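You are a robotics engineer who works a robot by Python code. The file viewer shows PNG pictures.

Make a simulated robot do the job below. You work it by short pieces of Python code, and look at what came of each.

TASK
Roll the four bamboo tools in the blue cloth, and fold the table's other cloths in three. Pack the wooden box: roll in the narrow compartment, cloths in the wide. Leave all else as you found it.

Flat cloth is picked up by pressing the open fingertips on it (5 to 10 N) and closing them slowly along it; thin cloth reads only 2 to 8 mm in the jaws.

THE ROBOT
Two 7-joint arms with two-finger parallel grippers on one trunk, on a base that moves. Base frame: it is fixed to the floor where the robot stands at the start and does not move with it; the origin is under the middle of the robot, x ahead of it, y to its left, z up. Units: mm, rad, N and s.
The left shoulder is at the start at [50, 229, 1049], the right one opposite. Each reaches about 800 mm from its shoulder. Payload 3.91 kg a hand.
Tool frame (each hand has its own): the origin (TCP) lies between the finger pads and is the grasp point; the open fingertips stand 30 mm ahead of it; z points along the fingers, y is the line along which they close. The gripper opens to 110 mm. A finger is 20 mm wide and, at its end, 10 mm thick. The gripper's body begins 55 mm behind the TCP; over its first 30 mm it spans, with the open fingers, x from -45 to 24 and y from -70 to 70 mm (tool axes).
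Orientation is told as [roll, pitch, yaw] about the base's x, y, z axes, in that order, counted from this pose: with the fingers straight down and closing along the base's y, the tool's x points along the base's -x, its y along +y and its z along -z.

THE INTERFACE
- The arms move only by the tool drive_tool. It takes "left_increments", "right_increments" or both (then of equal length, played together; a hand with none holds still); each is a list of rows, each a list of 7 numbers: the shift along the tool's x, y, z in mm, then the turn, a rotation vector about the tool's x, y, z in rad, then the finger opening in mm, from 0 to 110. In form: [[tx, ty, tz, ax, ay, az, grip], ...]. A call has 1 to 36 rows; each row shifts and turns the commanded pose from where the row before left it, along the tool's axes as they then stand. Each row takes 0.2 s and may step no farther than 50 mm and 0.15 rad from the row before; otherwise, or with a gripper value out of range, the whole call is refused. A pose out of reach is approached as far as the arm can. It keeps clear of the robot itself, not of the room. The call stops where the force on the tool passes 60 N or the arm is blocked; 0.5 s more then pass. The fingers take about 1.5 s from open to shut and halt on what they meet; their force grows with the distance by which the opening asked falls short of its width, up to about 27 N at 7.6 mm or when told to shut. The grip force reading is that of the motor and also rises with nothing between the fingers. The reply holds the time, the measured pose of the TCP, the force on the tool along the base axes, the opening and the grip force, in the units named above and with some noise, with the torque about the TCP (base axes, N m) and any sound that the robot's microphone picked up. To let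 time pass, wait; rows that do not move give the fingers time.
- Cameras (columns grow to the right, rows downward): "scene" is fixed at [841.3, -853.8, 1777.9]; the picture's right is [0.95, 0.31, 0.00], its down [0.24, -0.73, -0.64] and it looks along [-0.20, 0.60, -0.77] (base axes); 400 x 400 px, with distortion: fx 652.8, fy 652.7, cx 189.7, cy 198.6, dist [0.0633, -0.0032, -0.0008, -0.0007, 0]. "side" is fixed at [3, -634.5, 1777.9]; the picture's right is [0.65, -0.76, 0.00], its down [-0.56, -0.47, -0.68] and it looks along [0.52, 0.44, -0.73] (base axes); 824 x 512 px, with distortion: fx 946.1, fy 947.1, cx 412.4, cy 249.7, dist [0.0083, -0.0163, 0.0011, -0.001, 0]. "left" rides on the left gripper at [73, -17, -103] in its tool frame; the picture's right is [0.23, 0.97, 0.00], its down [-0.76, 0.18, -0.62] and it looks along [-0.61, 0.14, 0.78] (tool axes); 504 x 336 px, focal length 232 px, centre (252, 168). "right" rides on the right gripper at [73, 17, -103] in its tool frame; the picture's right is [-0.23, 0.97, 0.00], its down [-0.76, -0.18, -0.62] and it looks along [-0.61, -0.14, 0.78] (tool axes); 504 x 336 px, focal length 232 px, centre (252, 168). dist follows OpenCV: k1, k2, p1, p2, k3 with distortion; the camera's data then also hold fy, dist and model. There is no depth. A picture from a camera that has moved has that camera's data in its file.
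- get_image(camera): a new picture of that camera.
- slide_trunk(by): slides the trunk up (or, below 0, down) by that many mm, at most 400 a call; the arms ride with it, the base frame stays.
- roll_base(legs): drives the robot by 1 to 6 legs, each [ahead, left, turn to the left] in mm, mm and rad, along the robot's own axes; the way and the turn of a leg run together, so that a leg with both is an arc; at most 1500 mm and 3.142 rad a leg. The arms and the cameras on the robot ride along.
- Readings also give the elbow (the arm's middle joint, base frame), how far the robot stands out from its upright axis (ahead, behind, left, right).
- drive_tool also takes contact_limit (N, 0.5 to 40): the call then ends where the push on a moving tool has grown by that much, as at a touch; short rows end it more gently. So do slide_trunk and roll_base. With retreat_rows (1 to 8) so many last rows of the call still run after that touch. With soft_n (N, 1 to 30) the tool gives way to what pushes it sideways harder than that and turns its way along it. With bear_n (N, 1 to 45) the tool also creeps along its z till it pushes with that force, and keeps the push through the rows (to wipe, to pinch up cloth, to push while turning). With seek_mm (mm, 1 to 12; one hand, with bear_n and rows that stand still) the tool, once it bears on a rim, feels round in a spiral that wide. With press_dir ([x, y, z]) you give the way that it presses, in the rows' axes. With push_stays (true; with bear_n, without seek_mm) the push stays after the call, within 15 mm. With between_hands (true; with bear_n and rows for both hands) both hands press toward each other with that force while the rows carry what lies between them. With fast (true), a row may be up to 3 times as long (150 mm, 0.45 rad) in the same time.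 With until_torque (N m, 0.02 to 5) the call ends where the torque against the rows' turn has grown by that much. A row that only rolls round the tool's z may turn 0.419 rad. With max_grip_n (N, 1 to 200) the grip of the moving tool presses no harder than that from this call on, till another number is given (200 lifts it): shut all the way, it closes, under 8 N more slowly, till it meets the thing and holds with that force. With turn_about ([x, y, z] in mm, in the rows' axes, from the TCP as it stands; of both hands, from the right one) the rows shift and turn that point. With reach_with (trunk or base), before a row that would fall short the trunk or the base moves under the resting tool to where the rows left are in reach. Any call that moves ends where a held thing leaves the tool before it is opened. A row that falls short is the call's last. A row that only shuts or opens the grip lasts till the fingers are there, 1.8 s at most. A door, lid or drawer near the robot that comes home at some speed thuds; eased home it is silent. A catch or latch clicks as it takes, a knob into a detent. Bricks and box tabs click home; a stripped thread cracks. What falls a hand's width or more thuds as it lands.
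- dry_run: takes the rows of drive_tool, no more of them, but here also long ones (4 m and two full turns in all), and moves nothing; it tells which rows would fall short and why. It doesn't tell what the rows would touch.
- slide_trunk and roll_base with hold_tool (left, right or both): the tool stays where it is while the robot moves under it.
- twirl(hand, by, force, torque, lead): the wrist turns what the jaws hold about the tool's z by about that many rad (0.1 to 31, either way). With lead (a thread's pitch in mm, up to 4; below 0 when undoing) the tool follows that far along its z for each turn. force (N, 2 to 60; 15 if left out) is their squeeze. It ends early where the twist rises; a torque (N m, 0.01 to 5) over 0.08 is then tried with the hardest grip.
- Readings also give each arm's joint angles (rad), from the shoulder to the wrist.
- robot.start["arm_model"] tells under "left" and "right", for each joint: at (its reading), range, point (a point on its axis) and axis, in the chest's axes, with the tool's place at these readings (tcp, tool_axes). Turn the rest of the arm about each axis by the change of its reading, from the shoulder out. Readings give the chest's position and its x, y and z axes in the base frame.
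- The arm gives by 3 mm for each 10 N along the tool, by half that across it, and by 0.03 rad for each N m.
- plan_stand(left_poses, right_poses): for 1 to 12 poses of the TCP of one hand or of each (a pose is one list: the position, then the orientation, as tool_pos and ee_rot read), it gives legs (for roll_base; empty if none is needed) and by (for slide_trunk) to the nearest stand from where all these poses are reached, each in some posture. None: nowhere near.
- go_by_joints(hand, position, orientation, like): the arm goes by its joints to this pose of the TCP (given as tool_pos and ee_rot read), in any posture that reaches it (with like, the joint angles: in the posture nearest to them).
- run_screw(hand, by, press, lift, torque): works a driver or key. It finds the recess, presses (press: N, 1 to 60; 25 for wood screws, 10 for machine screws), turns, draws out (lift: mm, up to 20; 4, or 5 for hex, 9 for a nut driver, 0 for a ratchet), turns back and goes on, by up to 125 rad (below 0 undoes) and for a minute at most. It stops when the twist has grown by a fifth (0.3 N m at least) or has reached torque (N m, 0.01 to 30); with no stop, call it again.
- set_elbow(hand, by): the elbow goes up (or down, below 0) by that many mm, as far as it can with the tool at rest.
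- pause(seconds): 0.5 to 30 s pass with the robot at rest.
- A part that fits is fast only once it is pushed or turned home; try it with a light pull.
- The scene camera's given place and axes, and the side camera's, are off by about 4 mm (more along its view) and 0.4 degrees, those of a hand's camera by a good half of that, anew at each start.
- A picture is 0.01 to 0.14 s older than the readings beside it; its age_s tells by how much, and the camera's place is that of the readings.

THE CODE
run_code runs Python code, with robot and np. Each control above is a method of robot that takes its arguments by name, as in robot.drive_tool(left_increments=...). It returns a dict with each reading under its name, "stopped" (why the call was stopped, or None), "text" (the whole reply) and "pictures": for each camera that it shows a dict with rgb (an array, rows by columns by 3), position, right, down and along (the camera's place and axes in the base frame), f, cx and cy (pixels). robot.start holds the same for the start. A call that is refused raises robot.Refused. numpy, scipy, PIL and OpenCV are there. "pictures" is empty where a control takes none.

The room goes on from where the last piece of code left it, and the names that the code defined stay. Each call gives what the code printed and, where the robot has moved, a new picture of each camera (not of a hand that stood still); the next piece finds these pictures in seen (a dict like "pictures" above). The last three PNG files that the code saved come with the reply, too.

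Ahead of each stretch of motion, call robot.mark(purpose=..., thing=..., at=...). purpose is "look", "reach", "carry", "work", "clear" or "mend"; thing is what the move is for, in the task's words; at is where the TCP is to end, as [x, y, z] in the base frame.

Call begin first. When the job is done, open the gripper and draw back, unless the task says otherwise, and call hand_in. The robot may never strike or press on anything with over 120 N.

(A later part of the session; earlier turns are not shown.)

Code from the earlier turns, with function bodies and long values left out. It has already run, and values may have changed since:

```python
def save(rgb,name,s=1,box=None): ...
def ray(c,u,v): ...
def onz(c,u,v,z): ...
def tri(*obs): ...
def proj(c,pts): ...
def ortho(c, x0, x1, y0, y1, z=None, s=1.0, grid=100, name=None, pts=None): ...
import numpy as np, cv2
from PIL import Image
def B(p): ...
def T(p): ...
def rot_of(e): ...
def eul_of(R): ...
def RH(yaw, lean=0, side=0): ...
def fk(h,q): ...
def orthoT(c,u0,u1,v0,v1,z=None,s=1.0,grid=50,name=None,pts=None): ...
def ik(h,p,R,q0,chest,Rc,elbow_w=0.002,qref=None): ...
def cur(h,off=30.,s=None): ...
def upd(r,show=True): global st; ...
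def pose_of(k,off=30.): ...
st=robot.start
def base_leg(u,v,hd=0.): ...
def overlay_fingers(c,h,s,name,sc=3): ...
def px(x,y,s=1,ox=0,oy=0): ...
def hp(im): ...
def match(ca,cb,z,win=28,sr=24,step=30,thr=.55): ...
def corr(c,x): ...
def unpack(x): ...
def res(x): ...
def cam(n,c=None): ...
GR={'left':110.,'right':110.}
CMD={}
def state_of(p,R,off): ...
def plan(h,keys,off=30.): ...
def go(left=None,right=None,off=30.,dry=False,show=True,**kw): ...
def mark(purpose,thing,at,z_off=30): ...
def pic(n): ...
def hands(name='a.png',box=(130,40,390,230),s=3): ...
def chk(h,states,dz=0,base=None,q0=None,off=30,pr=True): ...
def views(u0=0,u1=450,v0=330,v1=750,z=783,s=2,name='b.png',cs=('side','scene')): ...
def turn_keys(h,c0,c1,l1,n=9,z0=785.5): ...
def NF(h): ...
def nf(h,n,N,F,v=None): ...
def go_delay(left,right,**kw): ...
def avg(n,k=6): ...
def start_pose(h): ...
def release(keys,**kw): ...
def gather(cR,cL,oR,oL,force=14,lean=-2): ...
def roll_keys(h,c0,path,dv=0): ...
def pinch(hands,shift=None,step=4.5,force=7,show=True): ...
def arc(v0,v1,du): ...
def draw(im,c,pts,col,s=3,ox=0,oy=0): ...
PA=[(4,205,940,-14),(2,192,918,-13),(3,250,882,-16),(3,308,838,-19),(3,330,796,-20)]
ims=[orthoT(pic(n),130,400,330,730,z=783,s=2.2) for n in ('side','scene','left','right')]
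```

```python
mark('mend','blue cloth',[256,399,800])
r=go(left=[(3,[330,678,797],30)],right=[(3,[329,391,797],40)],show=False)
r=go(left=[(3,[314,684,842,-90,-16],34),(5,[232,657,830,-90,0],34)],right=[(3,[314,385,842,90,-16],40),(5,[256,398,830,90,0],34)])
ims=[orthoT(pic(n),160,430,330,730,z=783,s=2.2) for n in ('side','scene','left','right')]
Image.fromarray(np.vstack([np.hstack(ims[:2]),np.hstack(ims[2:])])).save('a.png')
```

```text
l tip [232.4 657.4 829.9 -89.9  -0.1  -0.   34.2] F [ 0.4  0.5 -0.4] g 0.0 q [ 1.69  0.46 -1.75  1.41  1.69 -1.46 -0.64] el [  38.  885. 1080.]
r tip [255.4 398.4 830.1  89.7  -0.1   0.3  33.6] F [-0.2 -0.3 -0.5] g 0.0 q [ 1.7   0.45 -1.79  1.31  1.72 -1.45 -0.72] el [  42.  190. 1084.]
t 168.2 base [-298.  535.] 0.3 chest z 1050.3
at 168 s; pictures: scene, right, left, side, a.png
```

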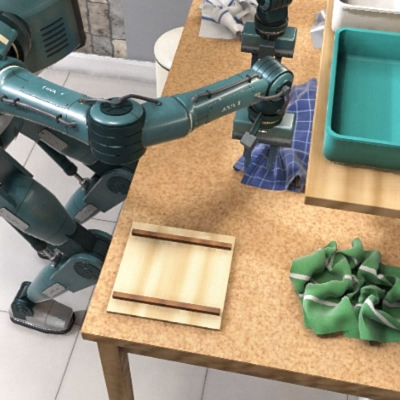

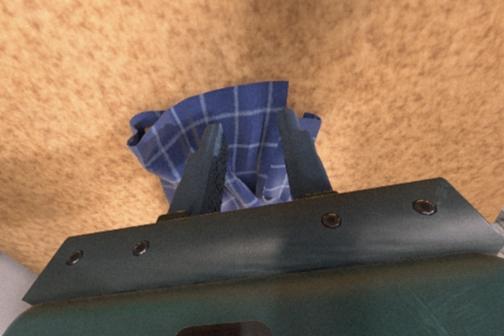

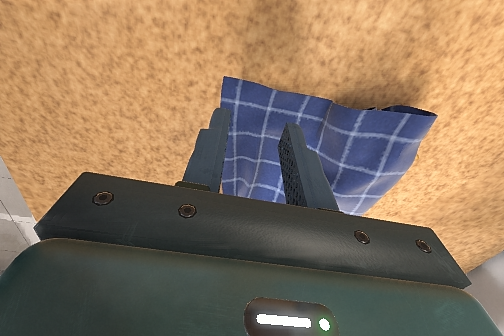

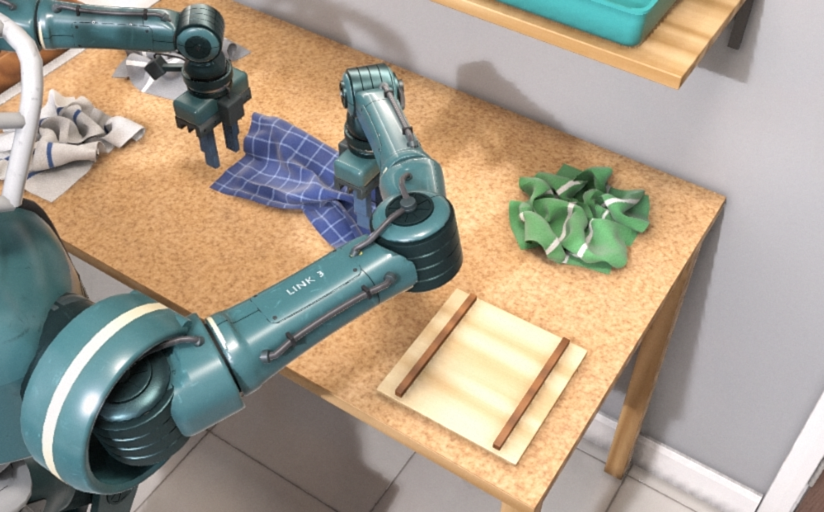

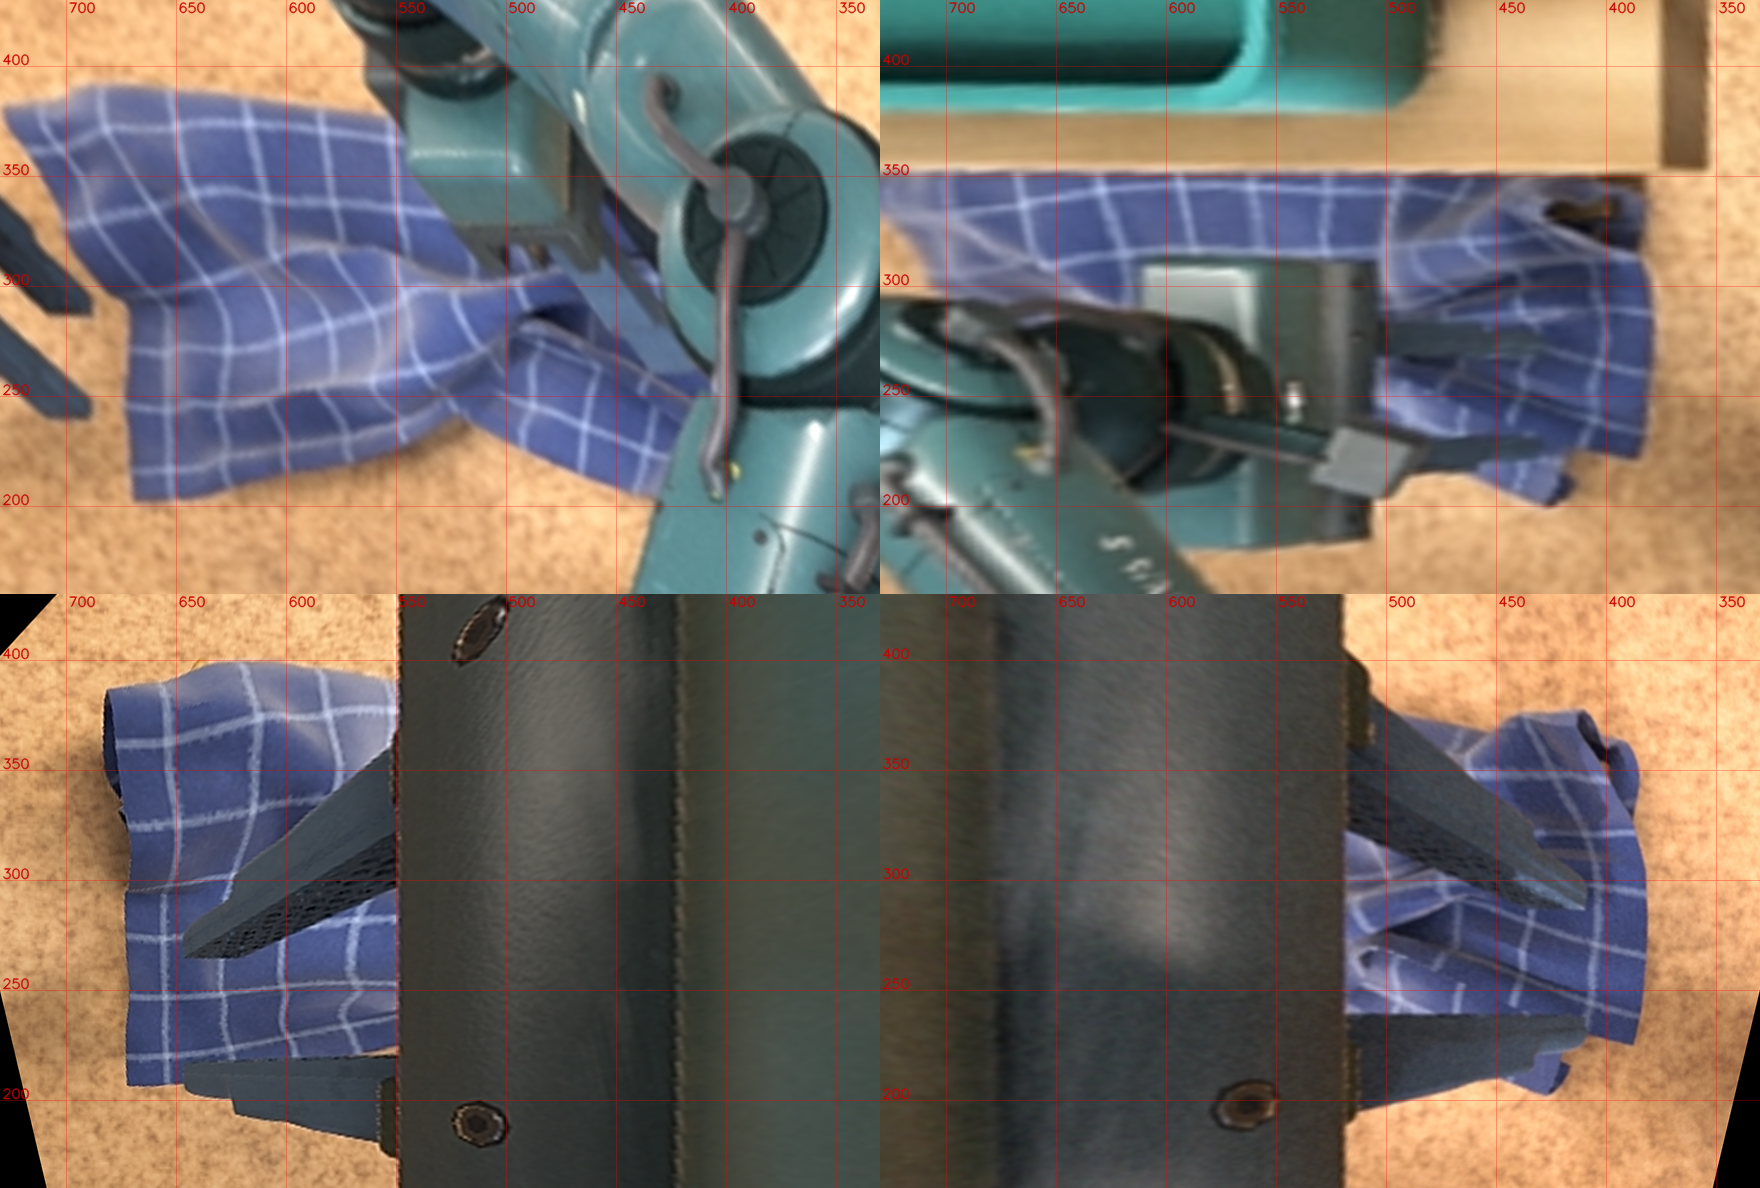

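```python
save(avg('right',4)['rgb'],'a.png',6,(110,60,340,225))
save(avg('side',4)['rgb'],'b.png',7,(200,100,410,260))
```

```text
at 168 s; pictures: a.png, b.png
```

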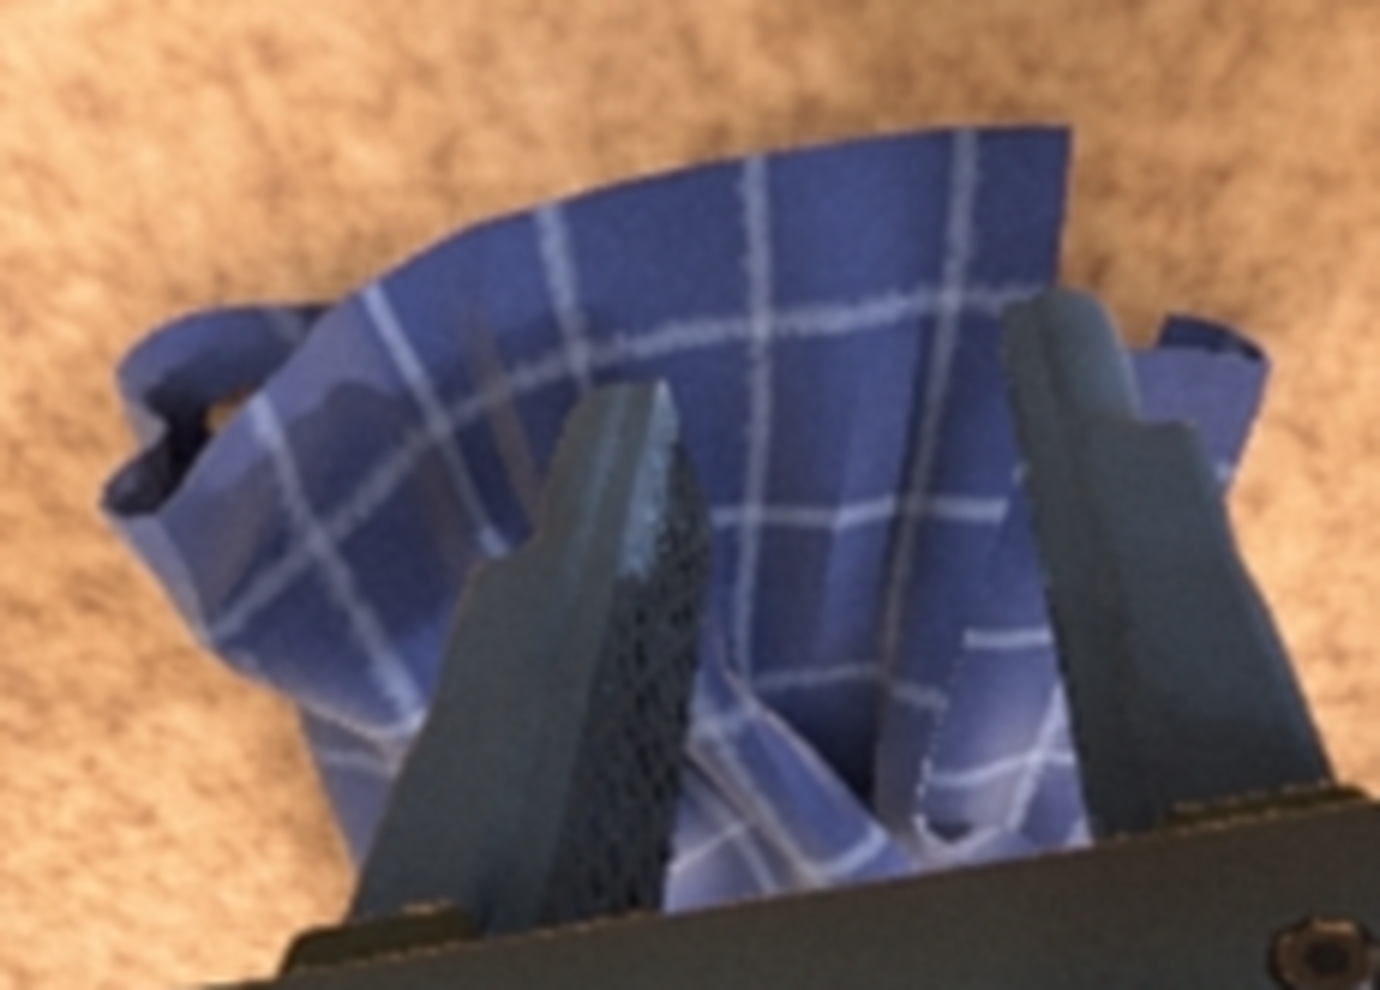

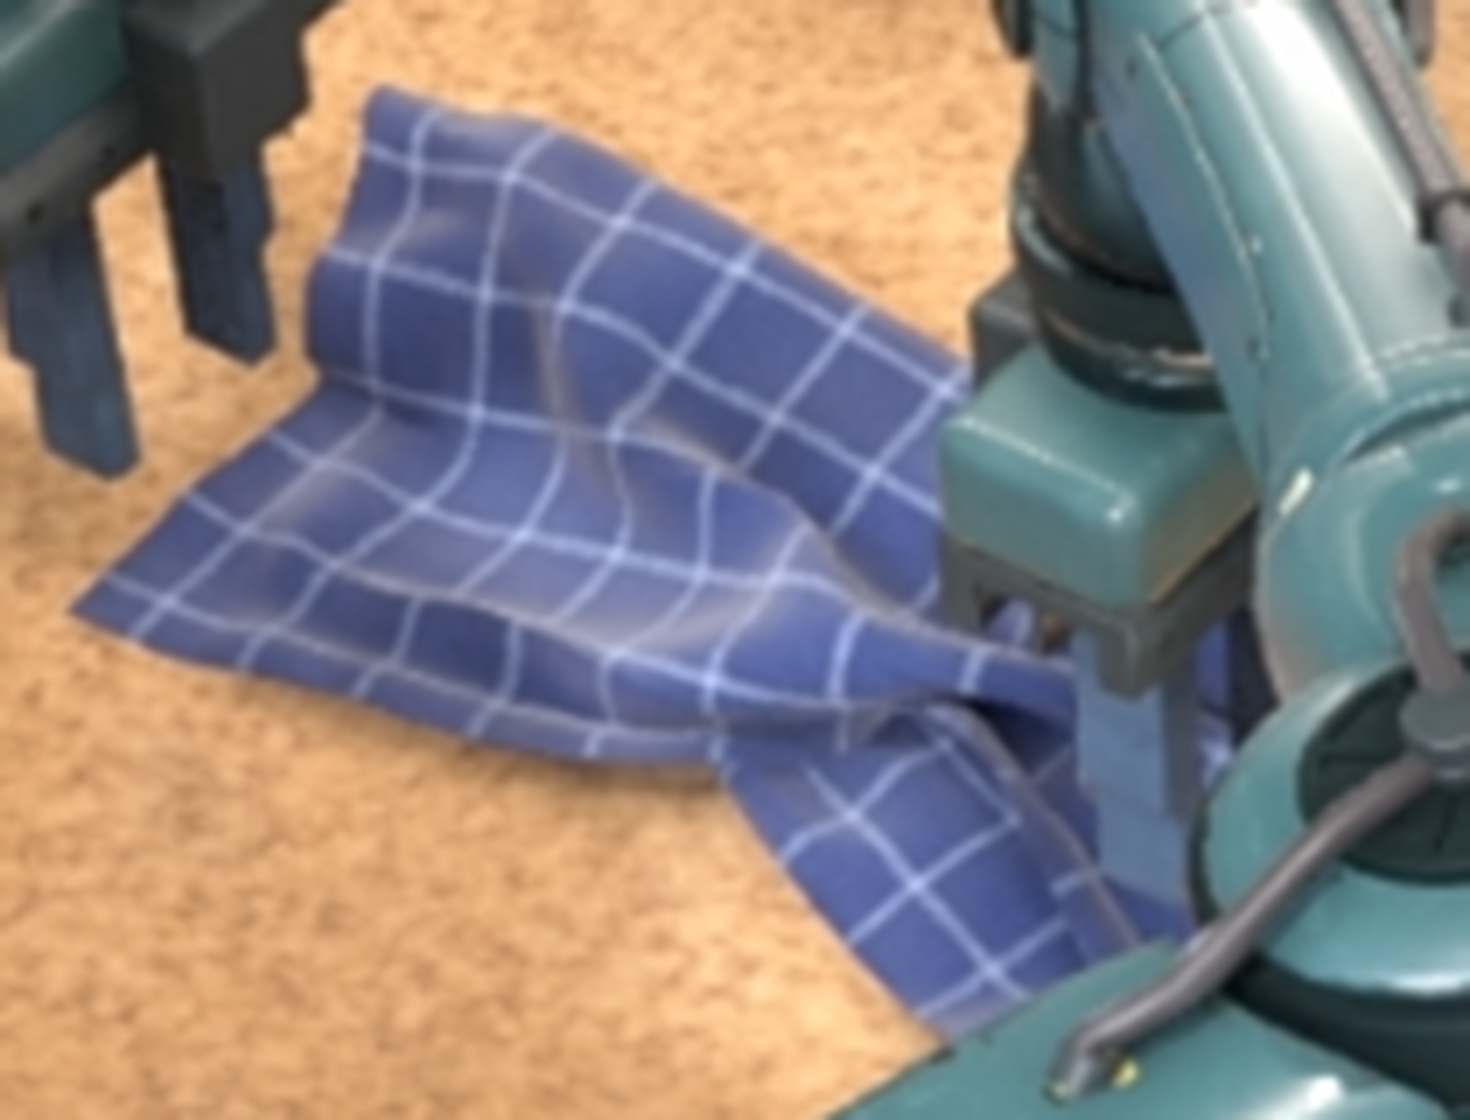

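```python
mark('mend','blue cloth',[256,399,783])
r=go(left=[(4,[231,658,790,-90,0,0],32)],right=[(4,[252,399,790,90,0,0],32)],show=False)
r=go(left=[(2,[231,658,786]),(2,None)],right=[(2,[252,399,786]),(2,None)],bear_n=7,show=False)
r=pinch(['left','right'],dict(left=(8,0),right=(8,0)))
if min(r['left_opening'],r['right_opening'])>.5:
    r=go(left=[(4,[252,668,835,-90,-8,0]),(6,[335,678,915,-90,-30,0])],right=[(4,[266,394,835,90,-8,0]),(6,[335,388,915,90,-30,0])])
hands('b.png',box=(110,0,400,230))
```

```text
l tip [237.7 657.6 783.2 -90.   -0.3   0.3   2.1] F [-2.5 -0.6  6.5] g 18.6 q [ 1.6   0.44 -1.76  1.37  1.63 -1.39 -0.66] el [  42.  881. 1053.]
r tip [259.5 399.  784.3  90.   -0.3  -0.2   2.1] F [-1.4  0.5  7.1] g 13.3 q [ 1.61  0.44 -1.79  1.27  1.67 -1.38 -0.74] el [  45.  195. 1057.]
t 173.1 base [-298.  535.] 0.3 chest z 1050.3
l tip [335.5 675.9 913.9 -90.1 -29.9   0.2   1.9] F [ 0.6 -4.  -1. ] g 18.3 q [ 1.78  0.52 -1.72  1.45  1.33 -1.24 -0.59] el [  26.  902. 1106.]
r tip [335.7 389.5 914.   90.2 -30.1  -0.4   2.1] F [-0.3  4.2 -0.1] g 12.7 q [ 1.81  0.55 -1.75  1.47  1.35 -1.22 -0.58] el [  25.  163. 1112.]
t 175.6 base [-298.  535.] 0.3 chest z 1051.1
at 176 s; pictures: scene, right, left, side, b.png
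```

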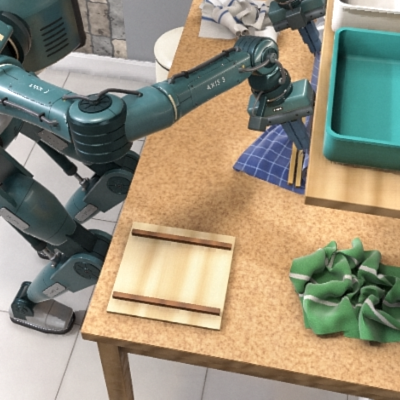

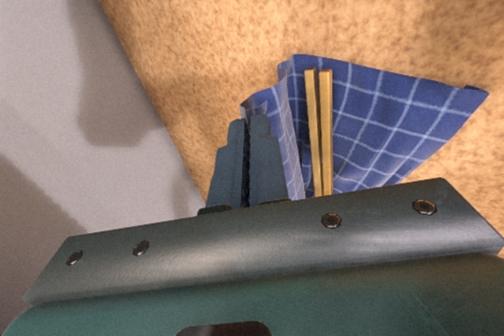

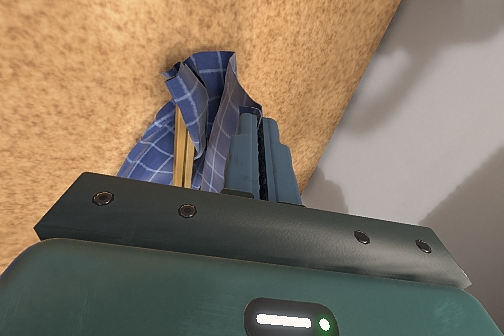

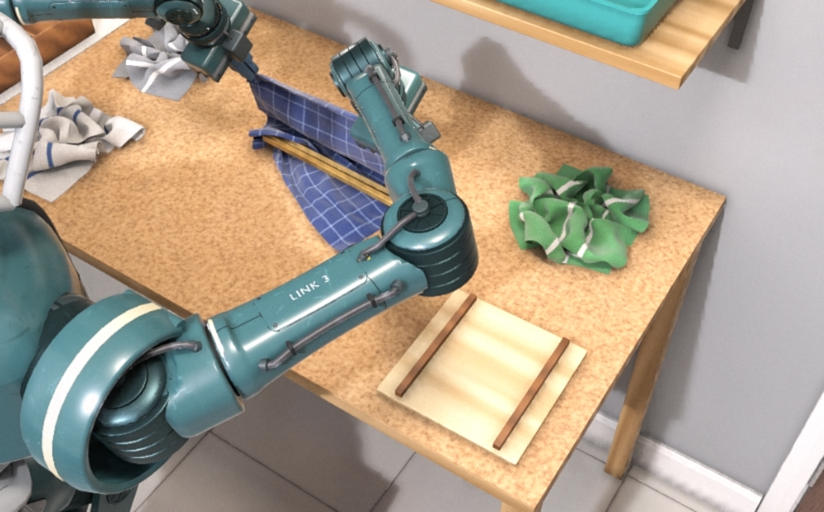

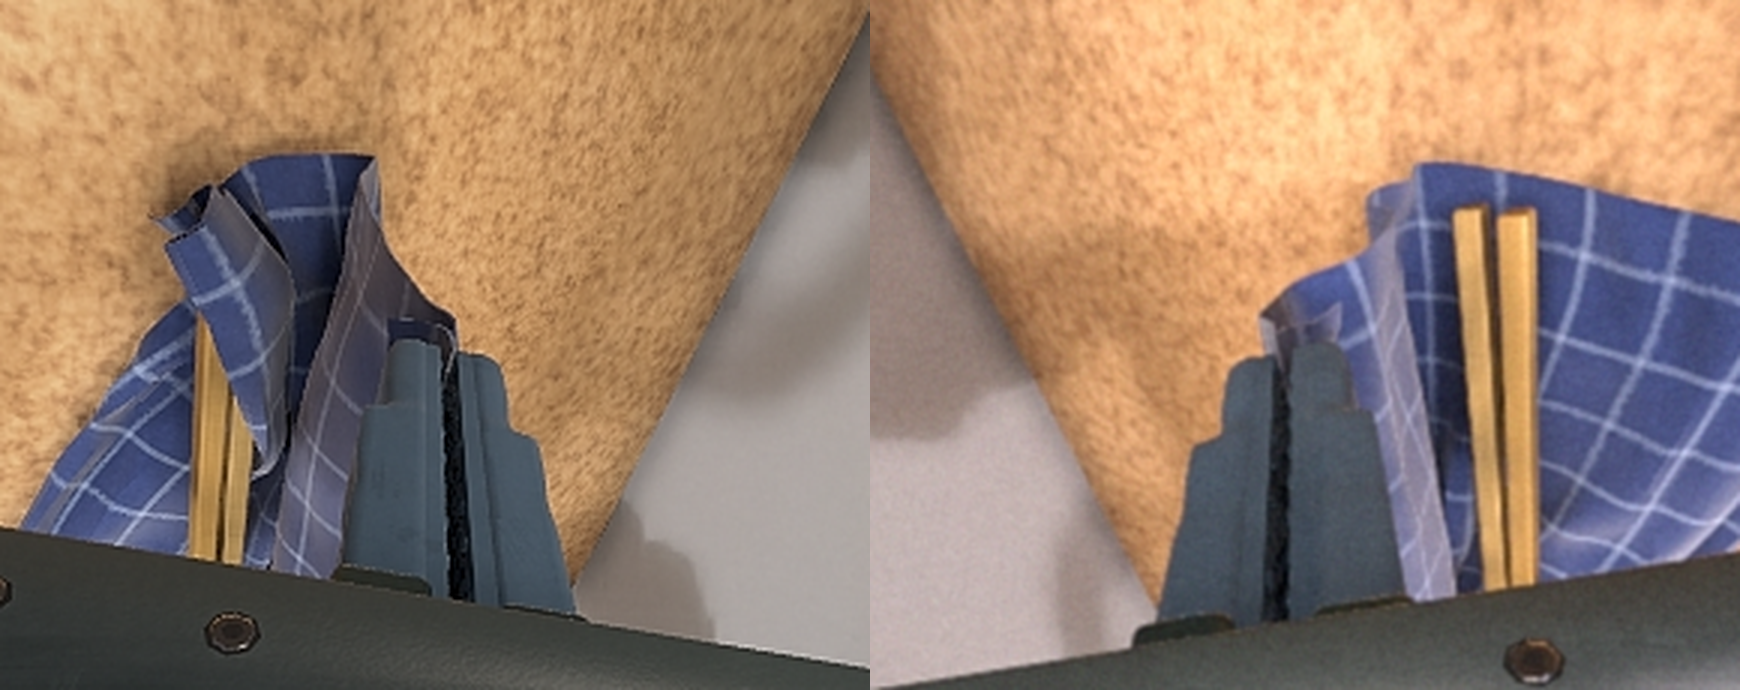

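```python
mark('mend','blue cloth',[300,391,1135])
PA=[(4,335,975,-42),(4,308,1040,-45),(6,300,1135,-45)]
kl=[(n,[u,674.5,z,None,l,0]) for n,u,z,l in PA];kr=[(n,[u,391,z,None,l,0]) for n,u,z,l in PA]
go(left=kl,right=kr,dry=True)
r=go(left=kl,right=kr)
hands('b.png',box=(110,0,400,230))
```

```text
14 rows, max step 20.8 0.071
every row is in reach
l tip [ 300.6  675.3 1134.   -90.1  -44.8   -0.1    2.1] F [ 0.8 -1.8 -1.4] g 18.3 q [ 2.13  0.55 -1.58  1.53  1.39 -1.43 -0.59] el [ -15.  911. 1195.]
r tip [ 300.4  391.2 1134.4   89.7  -44.7    0.1    2.1] F [-0.3  1.   0. ] g 13.1 q [ 2.15  0.57 -1.61  1.54  1.4  -1.42 -0.58] el [ -16.  155. 1198.]
t 179.8 base [-298.  535.] 0.3 chest z 1049.9
at 180 s; pictures: scene, right, left, side, b.png
```

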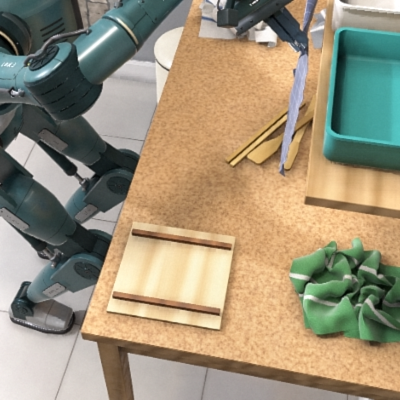

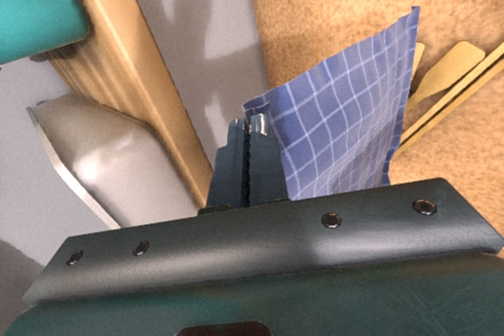

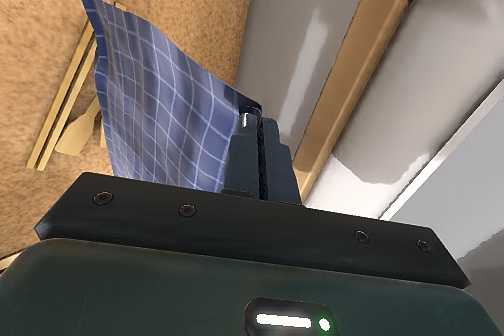

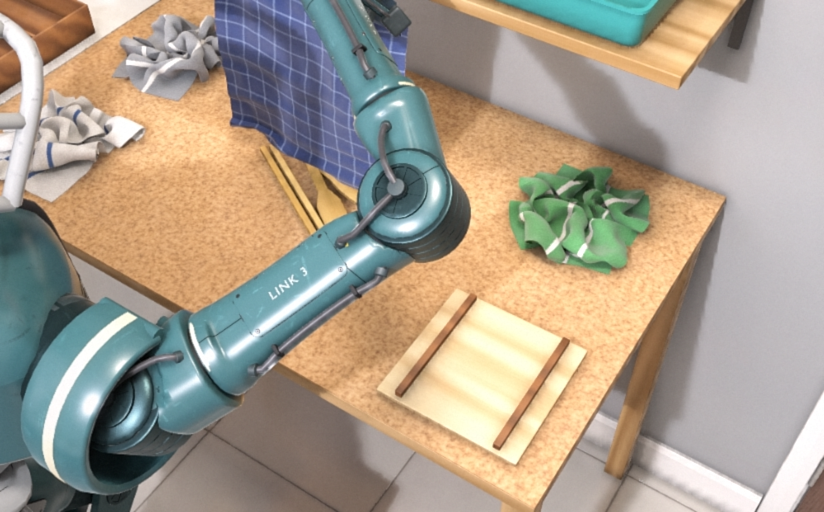

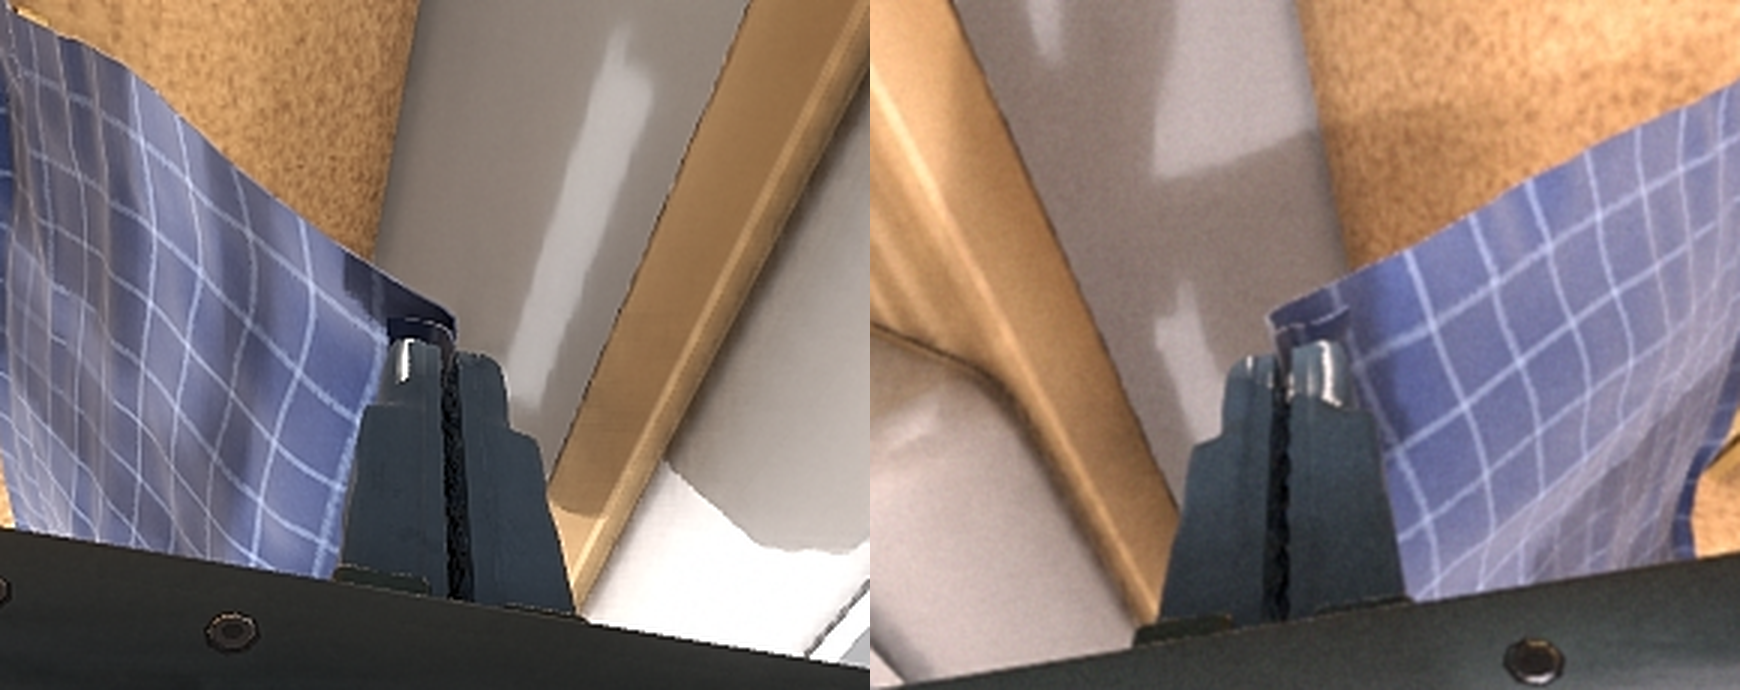

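```python
PA=[(3,270,1145,-40),(7,40,1140,-16),(4,-28,1110,-8)]
kl=[(n,[u,674.5+dv,z,None,l,0]) for (n,u,z,l),dv in zip(PA,(3,27,33))];kr=[(n,[u,392+dv,z,None,l,0]) for (n,u,z,l),dv in zip(PA,(3,27,33))]
go(left=kl,right=kr,dry=True)
mark('mend','blue cloth',[-28,425,1110])
r=go(left=kl,right=kr)
ims=[orthoT(pic(n),160,450,350,750,z=789,s=2.2) for n in ('side','scene')]
Image.fromarray(np.hstack(ims)).save('a.png')
```

```text
14 rows, max step 38.5 0.07
every row is in reach
l tip [ -27.9  707.  1109.9  -89.9   -8.2    0.1    1.9] F [ 0.3 -0.5 -0.5] g 17.7 q [ 2.48  0.85 -1.5   2.1   2.36 -1.84 -0.2 ] el [-115.  984. 1225.]
r tip [ -28.1  424.2 1109.8   89.9   -8.2    0.     2.1] F [-0.   0.4 -0.2] g 12.1 q [ 2.44  0.65 -1.45  2.04  2.36 -1.77 -0.06] el [ -79.  134. 1250.]
t 185.8 base [-298.  535.] 0.3 chest z 1050.3
at 187 s; pictures: scene, right, left, side, a.png
```

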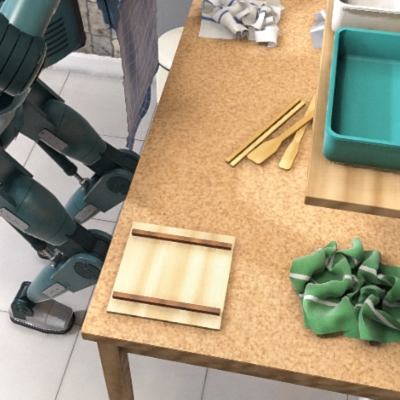

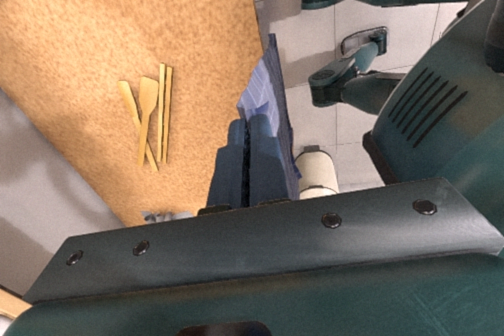

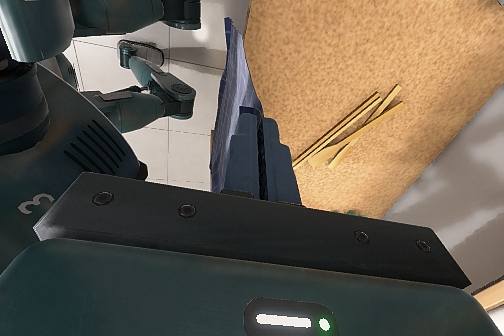

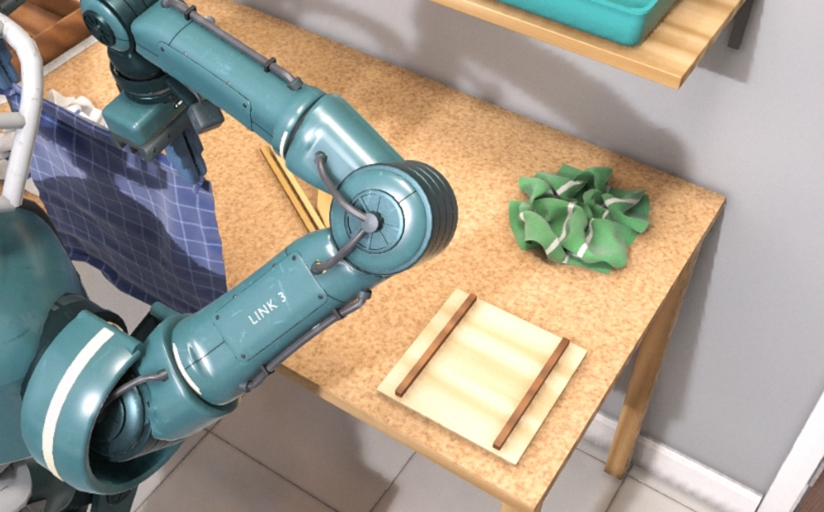

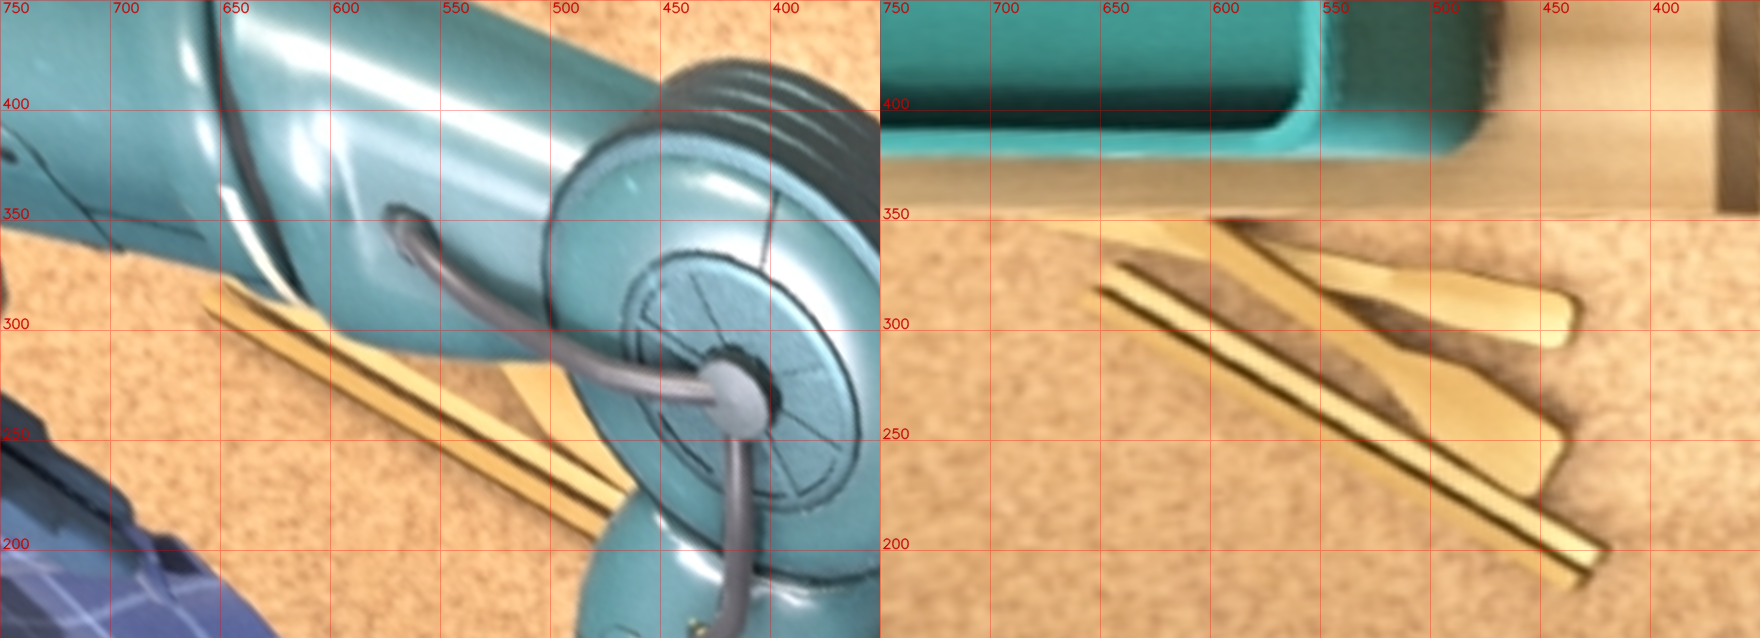

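```python
import inspect
print(cur('left'),cur('right'))
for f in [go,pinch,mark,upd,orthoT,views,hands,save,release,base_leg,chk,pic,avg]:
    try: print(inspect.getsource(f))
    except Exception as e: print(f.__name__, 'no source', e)
import os
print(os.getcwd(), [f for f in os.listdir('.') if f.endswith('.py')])
```

```text
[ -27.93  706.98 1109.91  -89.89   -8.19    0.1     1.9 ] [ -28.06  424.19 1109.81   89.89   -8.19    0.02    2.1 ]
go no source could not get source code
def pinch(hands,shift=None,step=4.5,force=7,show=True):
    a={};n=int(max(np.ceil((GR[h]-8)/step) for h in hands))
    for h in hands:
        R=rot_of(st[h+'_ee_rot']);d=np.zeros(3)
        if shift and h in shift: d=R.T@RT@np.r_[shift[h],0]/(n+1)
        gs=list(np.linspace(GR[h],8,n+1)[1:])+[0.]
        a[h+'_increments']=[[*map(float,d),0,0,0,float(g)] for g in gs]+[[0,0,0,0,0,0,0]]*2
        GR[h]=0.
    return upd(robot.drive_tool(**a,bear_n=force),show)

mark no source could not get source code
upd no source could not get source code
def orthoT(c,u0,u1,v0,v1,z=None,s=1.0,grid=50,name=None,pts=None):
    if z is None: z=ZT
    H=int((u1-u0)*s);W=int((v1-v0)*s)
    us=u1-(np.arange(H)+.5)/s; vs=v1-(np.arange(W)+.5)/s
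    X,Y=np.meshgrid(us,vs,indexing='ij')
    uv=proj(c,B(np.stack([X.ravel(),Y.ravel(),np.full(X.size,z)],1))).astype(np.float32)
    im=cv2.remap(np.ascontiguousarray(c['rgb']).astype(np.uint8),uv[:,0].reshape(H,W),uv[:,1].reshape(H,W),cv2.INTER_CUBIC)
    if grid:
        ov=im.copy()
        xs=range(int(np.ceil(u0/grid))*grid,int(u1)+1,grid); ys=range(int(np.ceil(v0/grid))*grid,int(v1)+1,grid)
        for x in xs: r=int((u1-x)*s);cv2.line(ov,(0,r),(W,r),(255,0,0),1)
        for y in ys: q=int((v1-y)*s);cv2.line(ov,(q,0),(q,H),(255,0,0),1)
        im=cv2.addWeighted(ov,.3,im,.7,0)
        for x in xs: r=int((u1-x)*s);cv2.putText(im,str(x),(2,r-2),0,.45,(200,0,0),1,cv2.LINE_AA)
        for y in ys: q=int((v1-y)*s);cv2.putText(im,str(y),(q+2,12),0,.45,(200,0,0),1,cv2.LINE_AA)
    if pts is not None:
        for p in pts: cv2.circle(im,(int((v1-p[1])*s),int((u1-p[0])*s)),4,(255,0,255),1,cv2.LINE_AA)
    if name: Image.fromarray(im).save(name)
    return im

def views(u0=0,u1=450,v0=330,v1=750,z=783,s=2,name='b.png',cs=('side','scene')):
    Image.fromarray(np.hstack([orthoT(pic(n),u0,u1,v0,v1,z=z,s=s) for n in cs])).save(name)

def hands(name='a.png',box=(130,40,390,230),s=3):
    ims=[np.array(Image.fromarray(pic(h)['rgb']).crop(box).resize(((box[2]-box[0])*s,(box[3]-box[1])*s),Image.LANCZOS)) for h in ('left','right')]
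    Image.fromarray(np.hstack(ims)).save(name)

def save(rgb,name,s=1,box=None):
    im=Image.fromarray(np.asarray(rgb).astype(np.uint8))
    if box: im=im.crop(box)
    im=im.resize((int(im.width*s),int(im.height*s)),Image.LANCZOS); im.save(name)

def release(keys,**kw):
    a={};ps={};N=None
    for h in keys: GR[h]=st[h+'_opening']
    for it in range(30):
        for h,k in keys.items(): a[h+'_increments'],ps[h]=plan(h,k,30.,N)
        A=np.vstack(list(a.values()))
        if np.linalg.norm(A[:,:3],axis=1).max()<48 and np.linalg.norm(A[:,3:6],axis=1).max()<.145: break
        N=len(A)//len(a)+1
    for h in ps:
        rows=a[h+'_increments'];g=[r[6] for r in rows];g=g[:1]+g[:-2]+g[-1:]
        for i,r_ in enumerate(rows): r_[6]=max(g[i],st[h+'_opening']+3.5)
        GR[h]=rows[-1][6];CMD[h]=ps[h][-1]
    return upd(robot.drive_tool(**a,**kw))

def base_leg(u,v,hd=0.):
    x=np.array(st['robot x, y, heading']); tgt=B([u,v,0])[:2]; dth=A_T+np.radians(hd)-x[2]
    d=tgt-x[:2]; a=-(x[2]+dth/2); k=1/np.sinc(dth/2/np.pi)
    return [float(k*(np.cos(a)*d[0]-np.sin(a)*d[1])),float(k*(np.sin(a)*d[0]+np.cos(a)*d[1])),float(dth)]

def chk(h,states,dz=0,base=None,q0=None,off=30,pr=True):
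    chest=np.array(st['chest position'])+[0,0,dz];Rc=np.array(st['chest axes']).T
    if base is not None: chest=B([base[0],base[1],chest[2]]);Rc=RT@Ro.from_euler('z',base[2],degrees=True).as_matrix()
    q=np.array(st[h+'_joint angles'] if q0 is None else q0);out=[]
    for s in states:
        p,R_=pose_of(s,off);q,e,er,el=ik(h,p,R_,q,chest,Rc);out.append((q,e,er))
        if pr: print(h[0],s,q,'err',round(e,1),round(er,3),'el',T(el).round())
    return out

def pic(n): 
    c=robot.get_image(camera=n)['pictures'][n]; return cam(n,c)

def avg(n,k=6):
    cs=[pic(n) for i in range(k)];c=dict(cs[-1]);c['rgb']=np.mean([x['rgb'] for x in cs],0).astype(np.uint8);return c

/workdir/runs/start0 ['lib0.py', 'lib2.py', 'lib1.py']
at 187 s; pictures: none, as the robot has not moved
```

```python
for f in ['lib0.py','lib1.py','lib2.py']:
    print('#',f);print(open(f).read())
save(pic('side')['rgb'],'a.png',1.5); save(pic('scene')['rgb'],'b.png',2.5); hands('c.png',box=(0,0,504,336),s=2)
```

```text
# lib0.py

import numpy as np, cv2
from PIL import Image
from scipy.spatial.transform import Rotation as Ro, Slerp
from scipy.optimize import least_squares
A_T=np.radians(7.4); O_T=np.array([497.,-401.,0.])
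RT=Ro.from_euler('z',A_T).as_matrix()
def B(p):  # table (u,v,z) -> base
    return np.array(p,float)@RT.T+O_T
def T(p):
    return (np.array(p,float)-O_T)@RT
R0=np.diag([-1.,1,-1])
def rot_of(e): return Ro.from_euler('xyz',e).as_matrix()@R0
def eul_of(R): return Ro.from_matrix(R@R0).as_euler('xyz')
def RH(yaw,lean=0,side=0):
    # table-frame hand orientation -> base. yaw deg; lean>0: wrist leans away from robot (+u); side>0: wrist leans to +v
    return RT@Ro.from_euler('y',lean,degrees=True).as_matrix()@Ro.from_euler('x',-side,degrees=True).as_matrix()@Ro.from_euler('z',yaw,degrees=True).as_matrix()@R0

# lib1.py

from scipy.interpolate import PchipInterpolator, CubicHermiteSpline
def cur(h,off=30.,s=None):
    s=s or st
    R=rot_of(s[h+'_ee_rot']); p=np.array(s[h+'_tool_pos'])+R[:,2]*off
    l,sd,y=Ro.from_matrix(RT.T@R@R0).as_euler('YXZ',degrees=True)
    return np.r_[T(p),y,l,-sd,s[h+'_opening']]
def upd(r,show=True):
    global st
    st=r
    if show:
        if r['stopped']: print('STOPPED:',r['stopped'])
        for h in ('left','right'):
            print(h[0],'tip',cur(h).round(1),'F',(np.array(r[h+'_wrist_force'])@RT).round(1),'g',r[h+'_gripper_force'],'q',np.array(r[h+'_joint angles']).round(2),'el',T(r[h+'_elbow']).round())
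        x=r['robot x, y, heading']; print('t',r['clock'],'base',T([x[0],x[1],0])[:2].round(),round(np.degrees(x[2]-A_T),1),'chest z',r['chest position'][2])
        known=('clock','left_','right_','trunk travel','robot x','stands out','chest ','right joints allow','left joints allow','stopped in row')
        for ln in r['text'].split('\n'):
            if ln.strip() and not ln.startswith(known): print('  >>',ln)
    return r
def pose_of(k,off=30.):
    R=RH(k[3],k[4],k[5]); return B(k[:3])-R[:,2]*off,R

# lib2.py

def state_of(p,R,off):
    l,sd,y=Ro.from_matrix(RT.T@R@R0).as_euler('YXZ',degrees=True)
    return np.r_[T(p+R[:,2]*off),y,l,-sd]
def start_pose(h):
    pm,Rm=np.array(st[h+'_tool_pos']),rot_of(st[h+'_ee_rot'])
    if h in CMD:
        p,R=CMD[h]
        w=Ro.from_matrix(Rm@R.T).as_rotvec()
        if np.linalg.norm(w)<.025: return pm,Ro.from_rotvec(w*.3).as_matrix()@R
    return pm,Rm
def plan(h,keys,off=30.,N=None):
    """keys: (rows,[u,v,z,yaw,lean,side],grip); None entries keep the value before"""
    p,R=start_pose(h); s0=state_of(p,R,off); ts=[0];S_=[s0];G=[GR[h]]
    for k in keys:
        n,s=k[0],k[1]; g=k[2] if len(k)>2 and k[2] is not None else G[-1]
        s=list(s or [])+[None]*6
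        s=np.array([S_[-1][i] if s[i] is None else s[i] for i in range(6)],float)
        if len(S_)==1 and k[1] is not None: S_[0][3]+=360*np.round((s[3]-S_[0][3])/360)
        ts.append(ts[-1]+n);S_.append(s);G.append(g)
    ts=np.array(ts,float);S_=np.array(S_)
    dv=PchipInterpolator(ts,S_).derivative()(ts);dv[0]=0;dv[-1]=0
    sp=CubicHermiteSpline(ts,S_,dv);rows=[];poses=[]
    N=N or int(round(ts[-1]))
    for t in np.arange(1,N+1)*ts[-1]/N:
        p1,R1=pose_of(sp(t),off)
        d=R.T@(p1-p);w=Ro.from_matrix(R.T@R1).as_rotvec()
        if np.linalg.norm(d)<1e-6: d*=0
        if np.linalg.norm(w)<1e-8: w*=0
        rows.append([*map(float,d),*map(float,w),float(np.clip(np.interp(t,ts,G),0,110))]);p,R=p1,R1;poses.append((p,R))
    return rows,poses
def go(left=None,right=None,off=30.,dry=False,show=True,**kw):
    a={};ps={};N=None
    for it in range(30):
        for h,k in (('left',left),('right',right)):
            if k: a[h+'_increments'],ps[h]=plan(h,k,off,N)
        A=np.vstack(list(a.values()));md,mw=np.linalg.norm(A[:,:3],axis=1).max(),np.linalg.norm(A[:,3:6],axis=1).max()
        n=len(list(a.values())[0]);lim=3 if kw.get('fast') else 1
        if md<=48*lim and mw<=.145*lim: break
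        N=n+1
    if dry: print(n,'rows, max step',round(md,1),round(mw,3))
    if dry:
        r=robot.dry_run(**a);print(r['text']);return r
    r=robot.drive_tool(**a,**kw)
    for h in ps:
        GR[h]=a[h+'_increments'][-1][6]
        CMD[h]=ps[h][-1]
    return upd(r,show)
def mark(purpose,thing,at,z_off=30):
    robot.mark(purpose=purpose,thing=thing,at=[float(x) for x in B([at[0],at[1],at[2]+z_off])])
at 187 s; pictures: a.png, b.png
```

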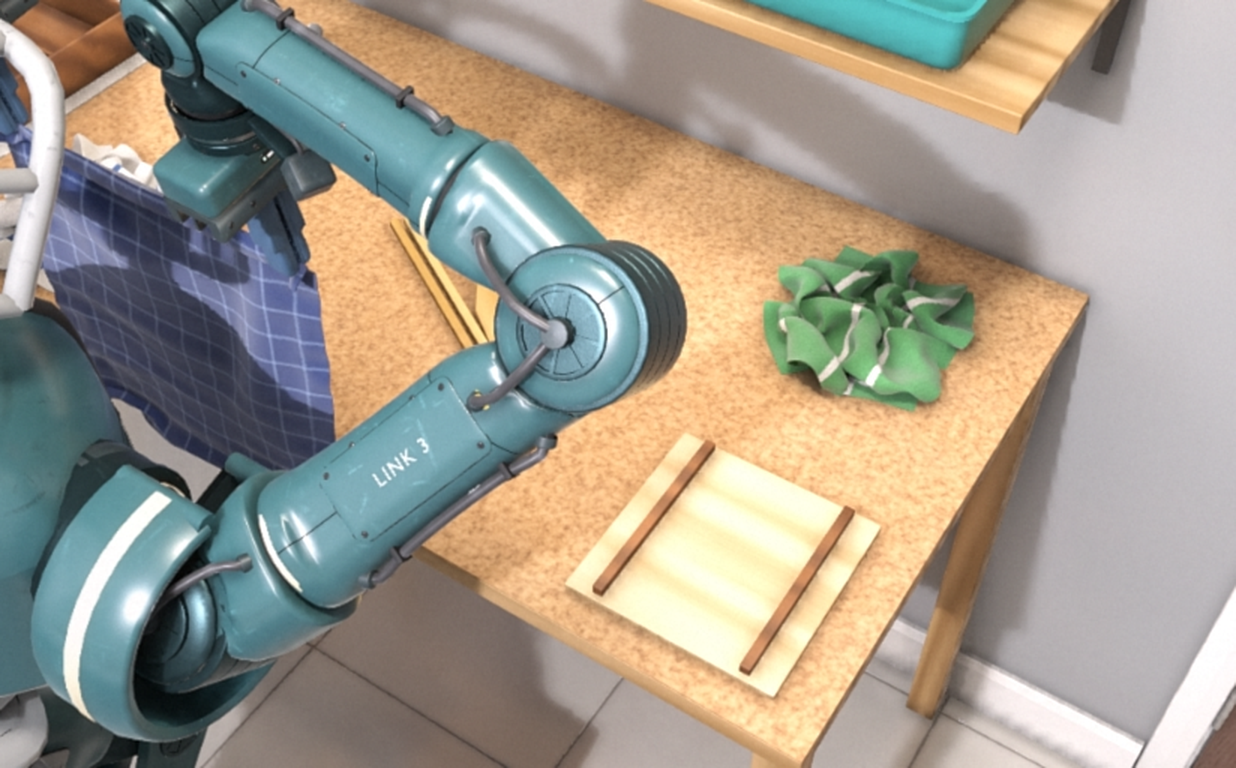

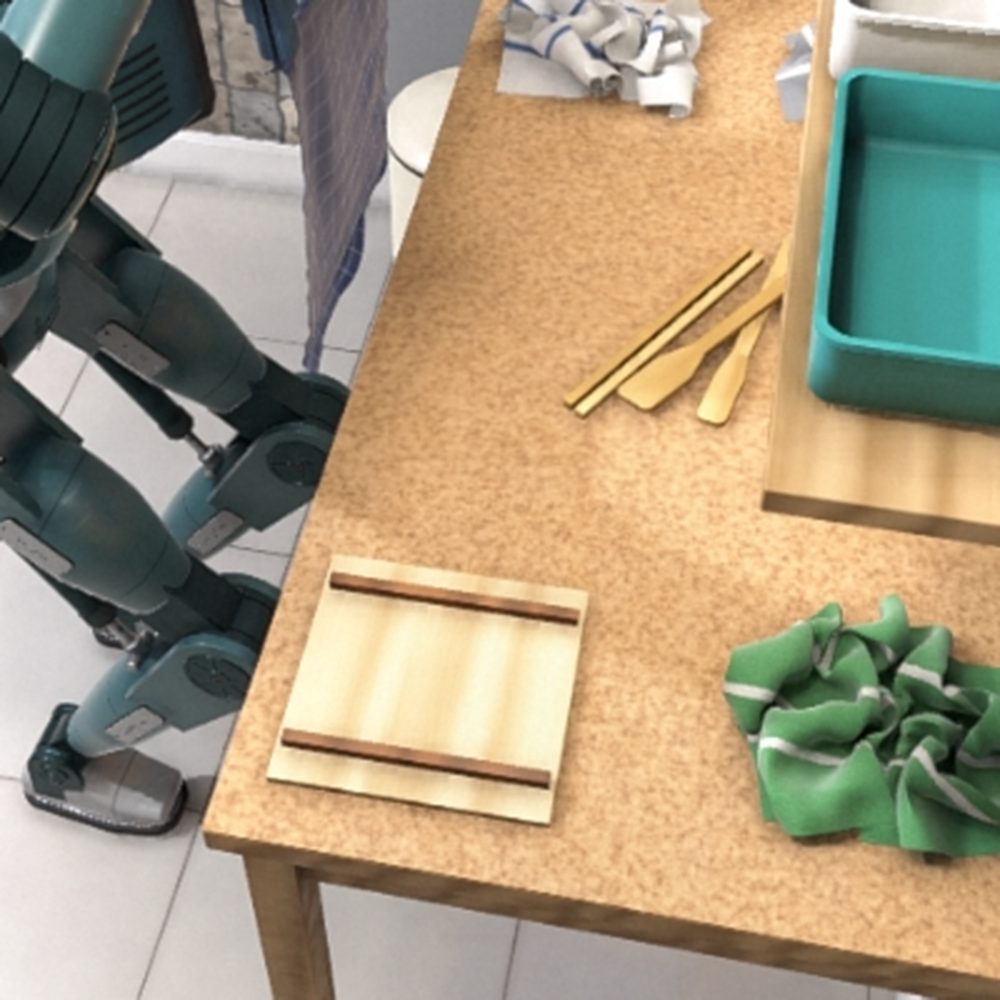

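```python
c=avg('scene',8)
orthoT(c,130,420,390,720,z=787,s=3,grid=25,name='a.png')
hands('b.png',box=(0,0,504,336),s=2)
print(CMD.keys(),GR)
```

```text
dict_keys(['left', 'right']) {'left': 0.0, 'right': 0.0}
at 187 s; pictures: a.png
```

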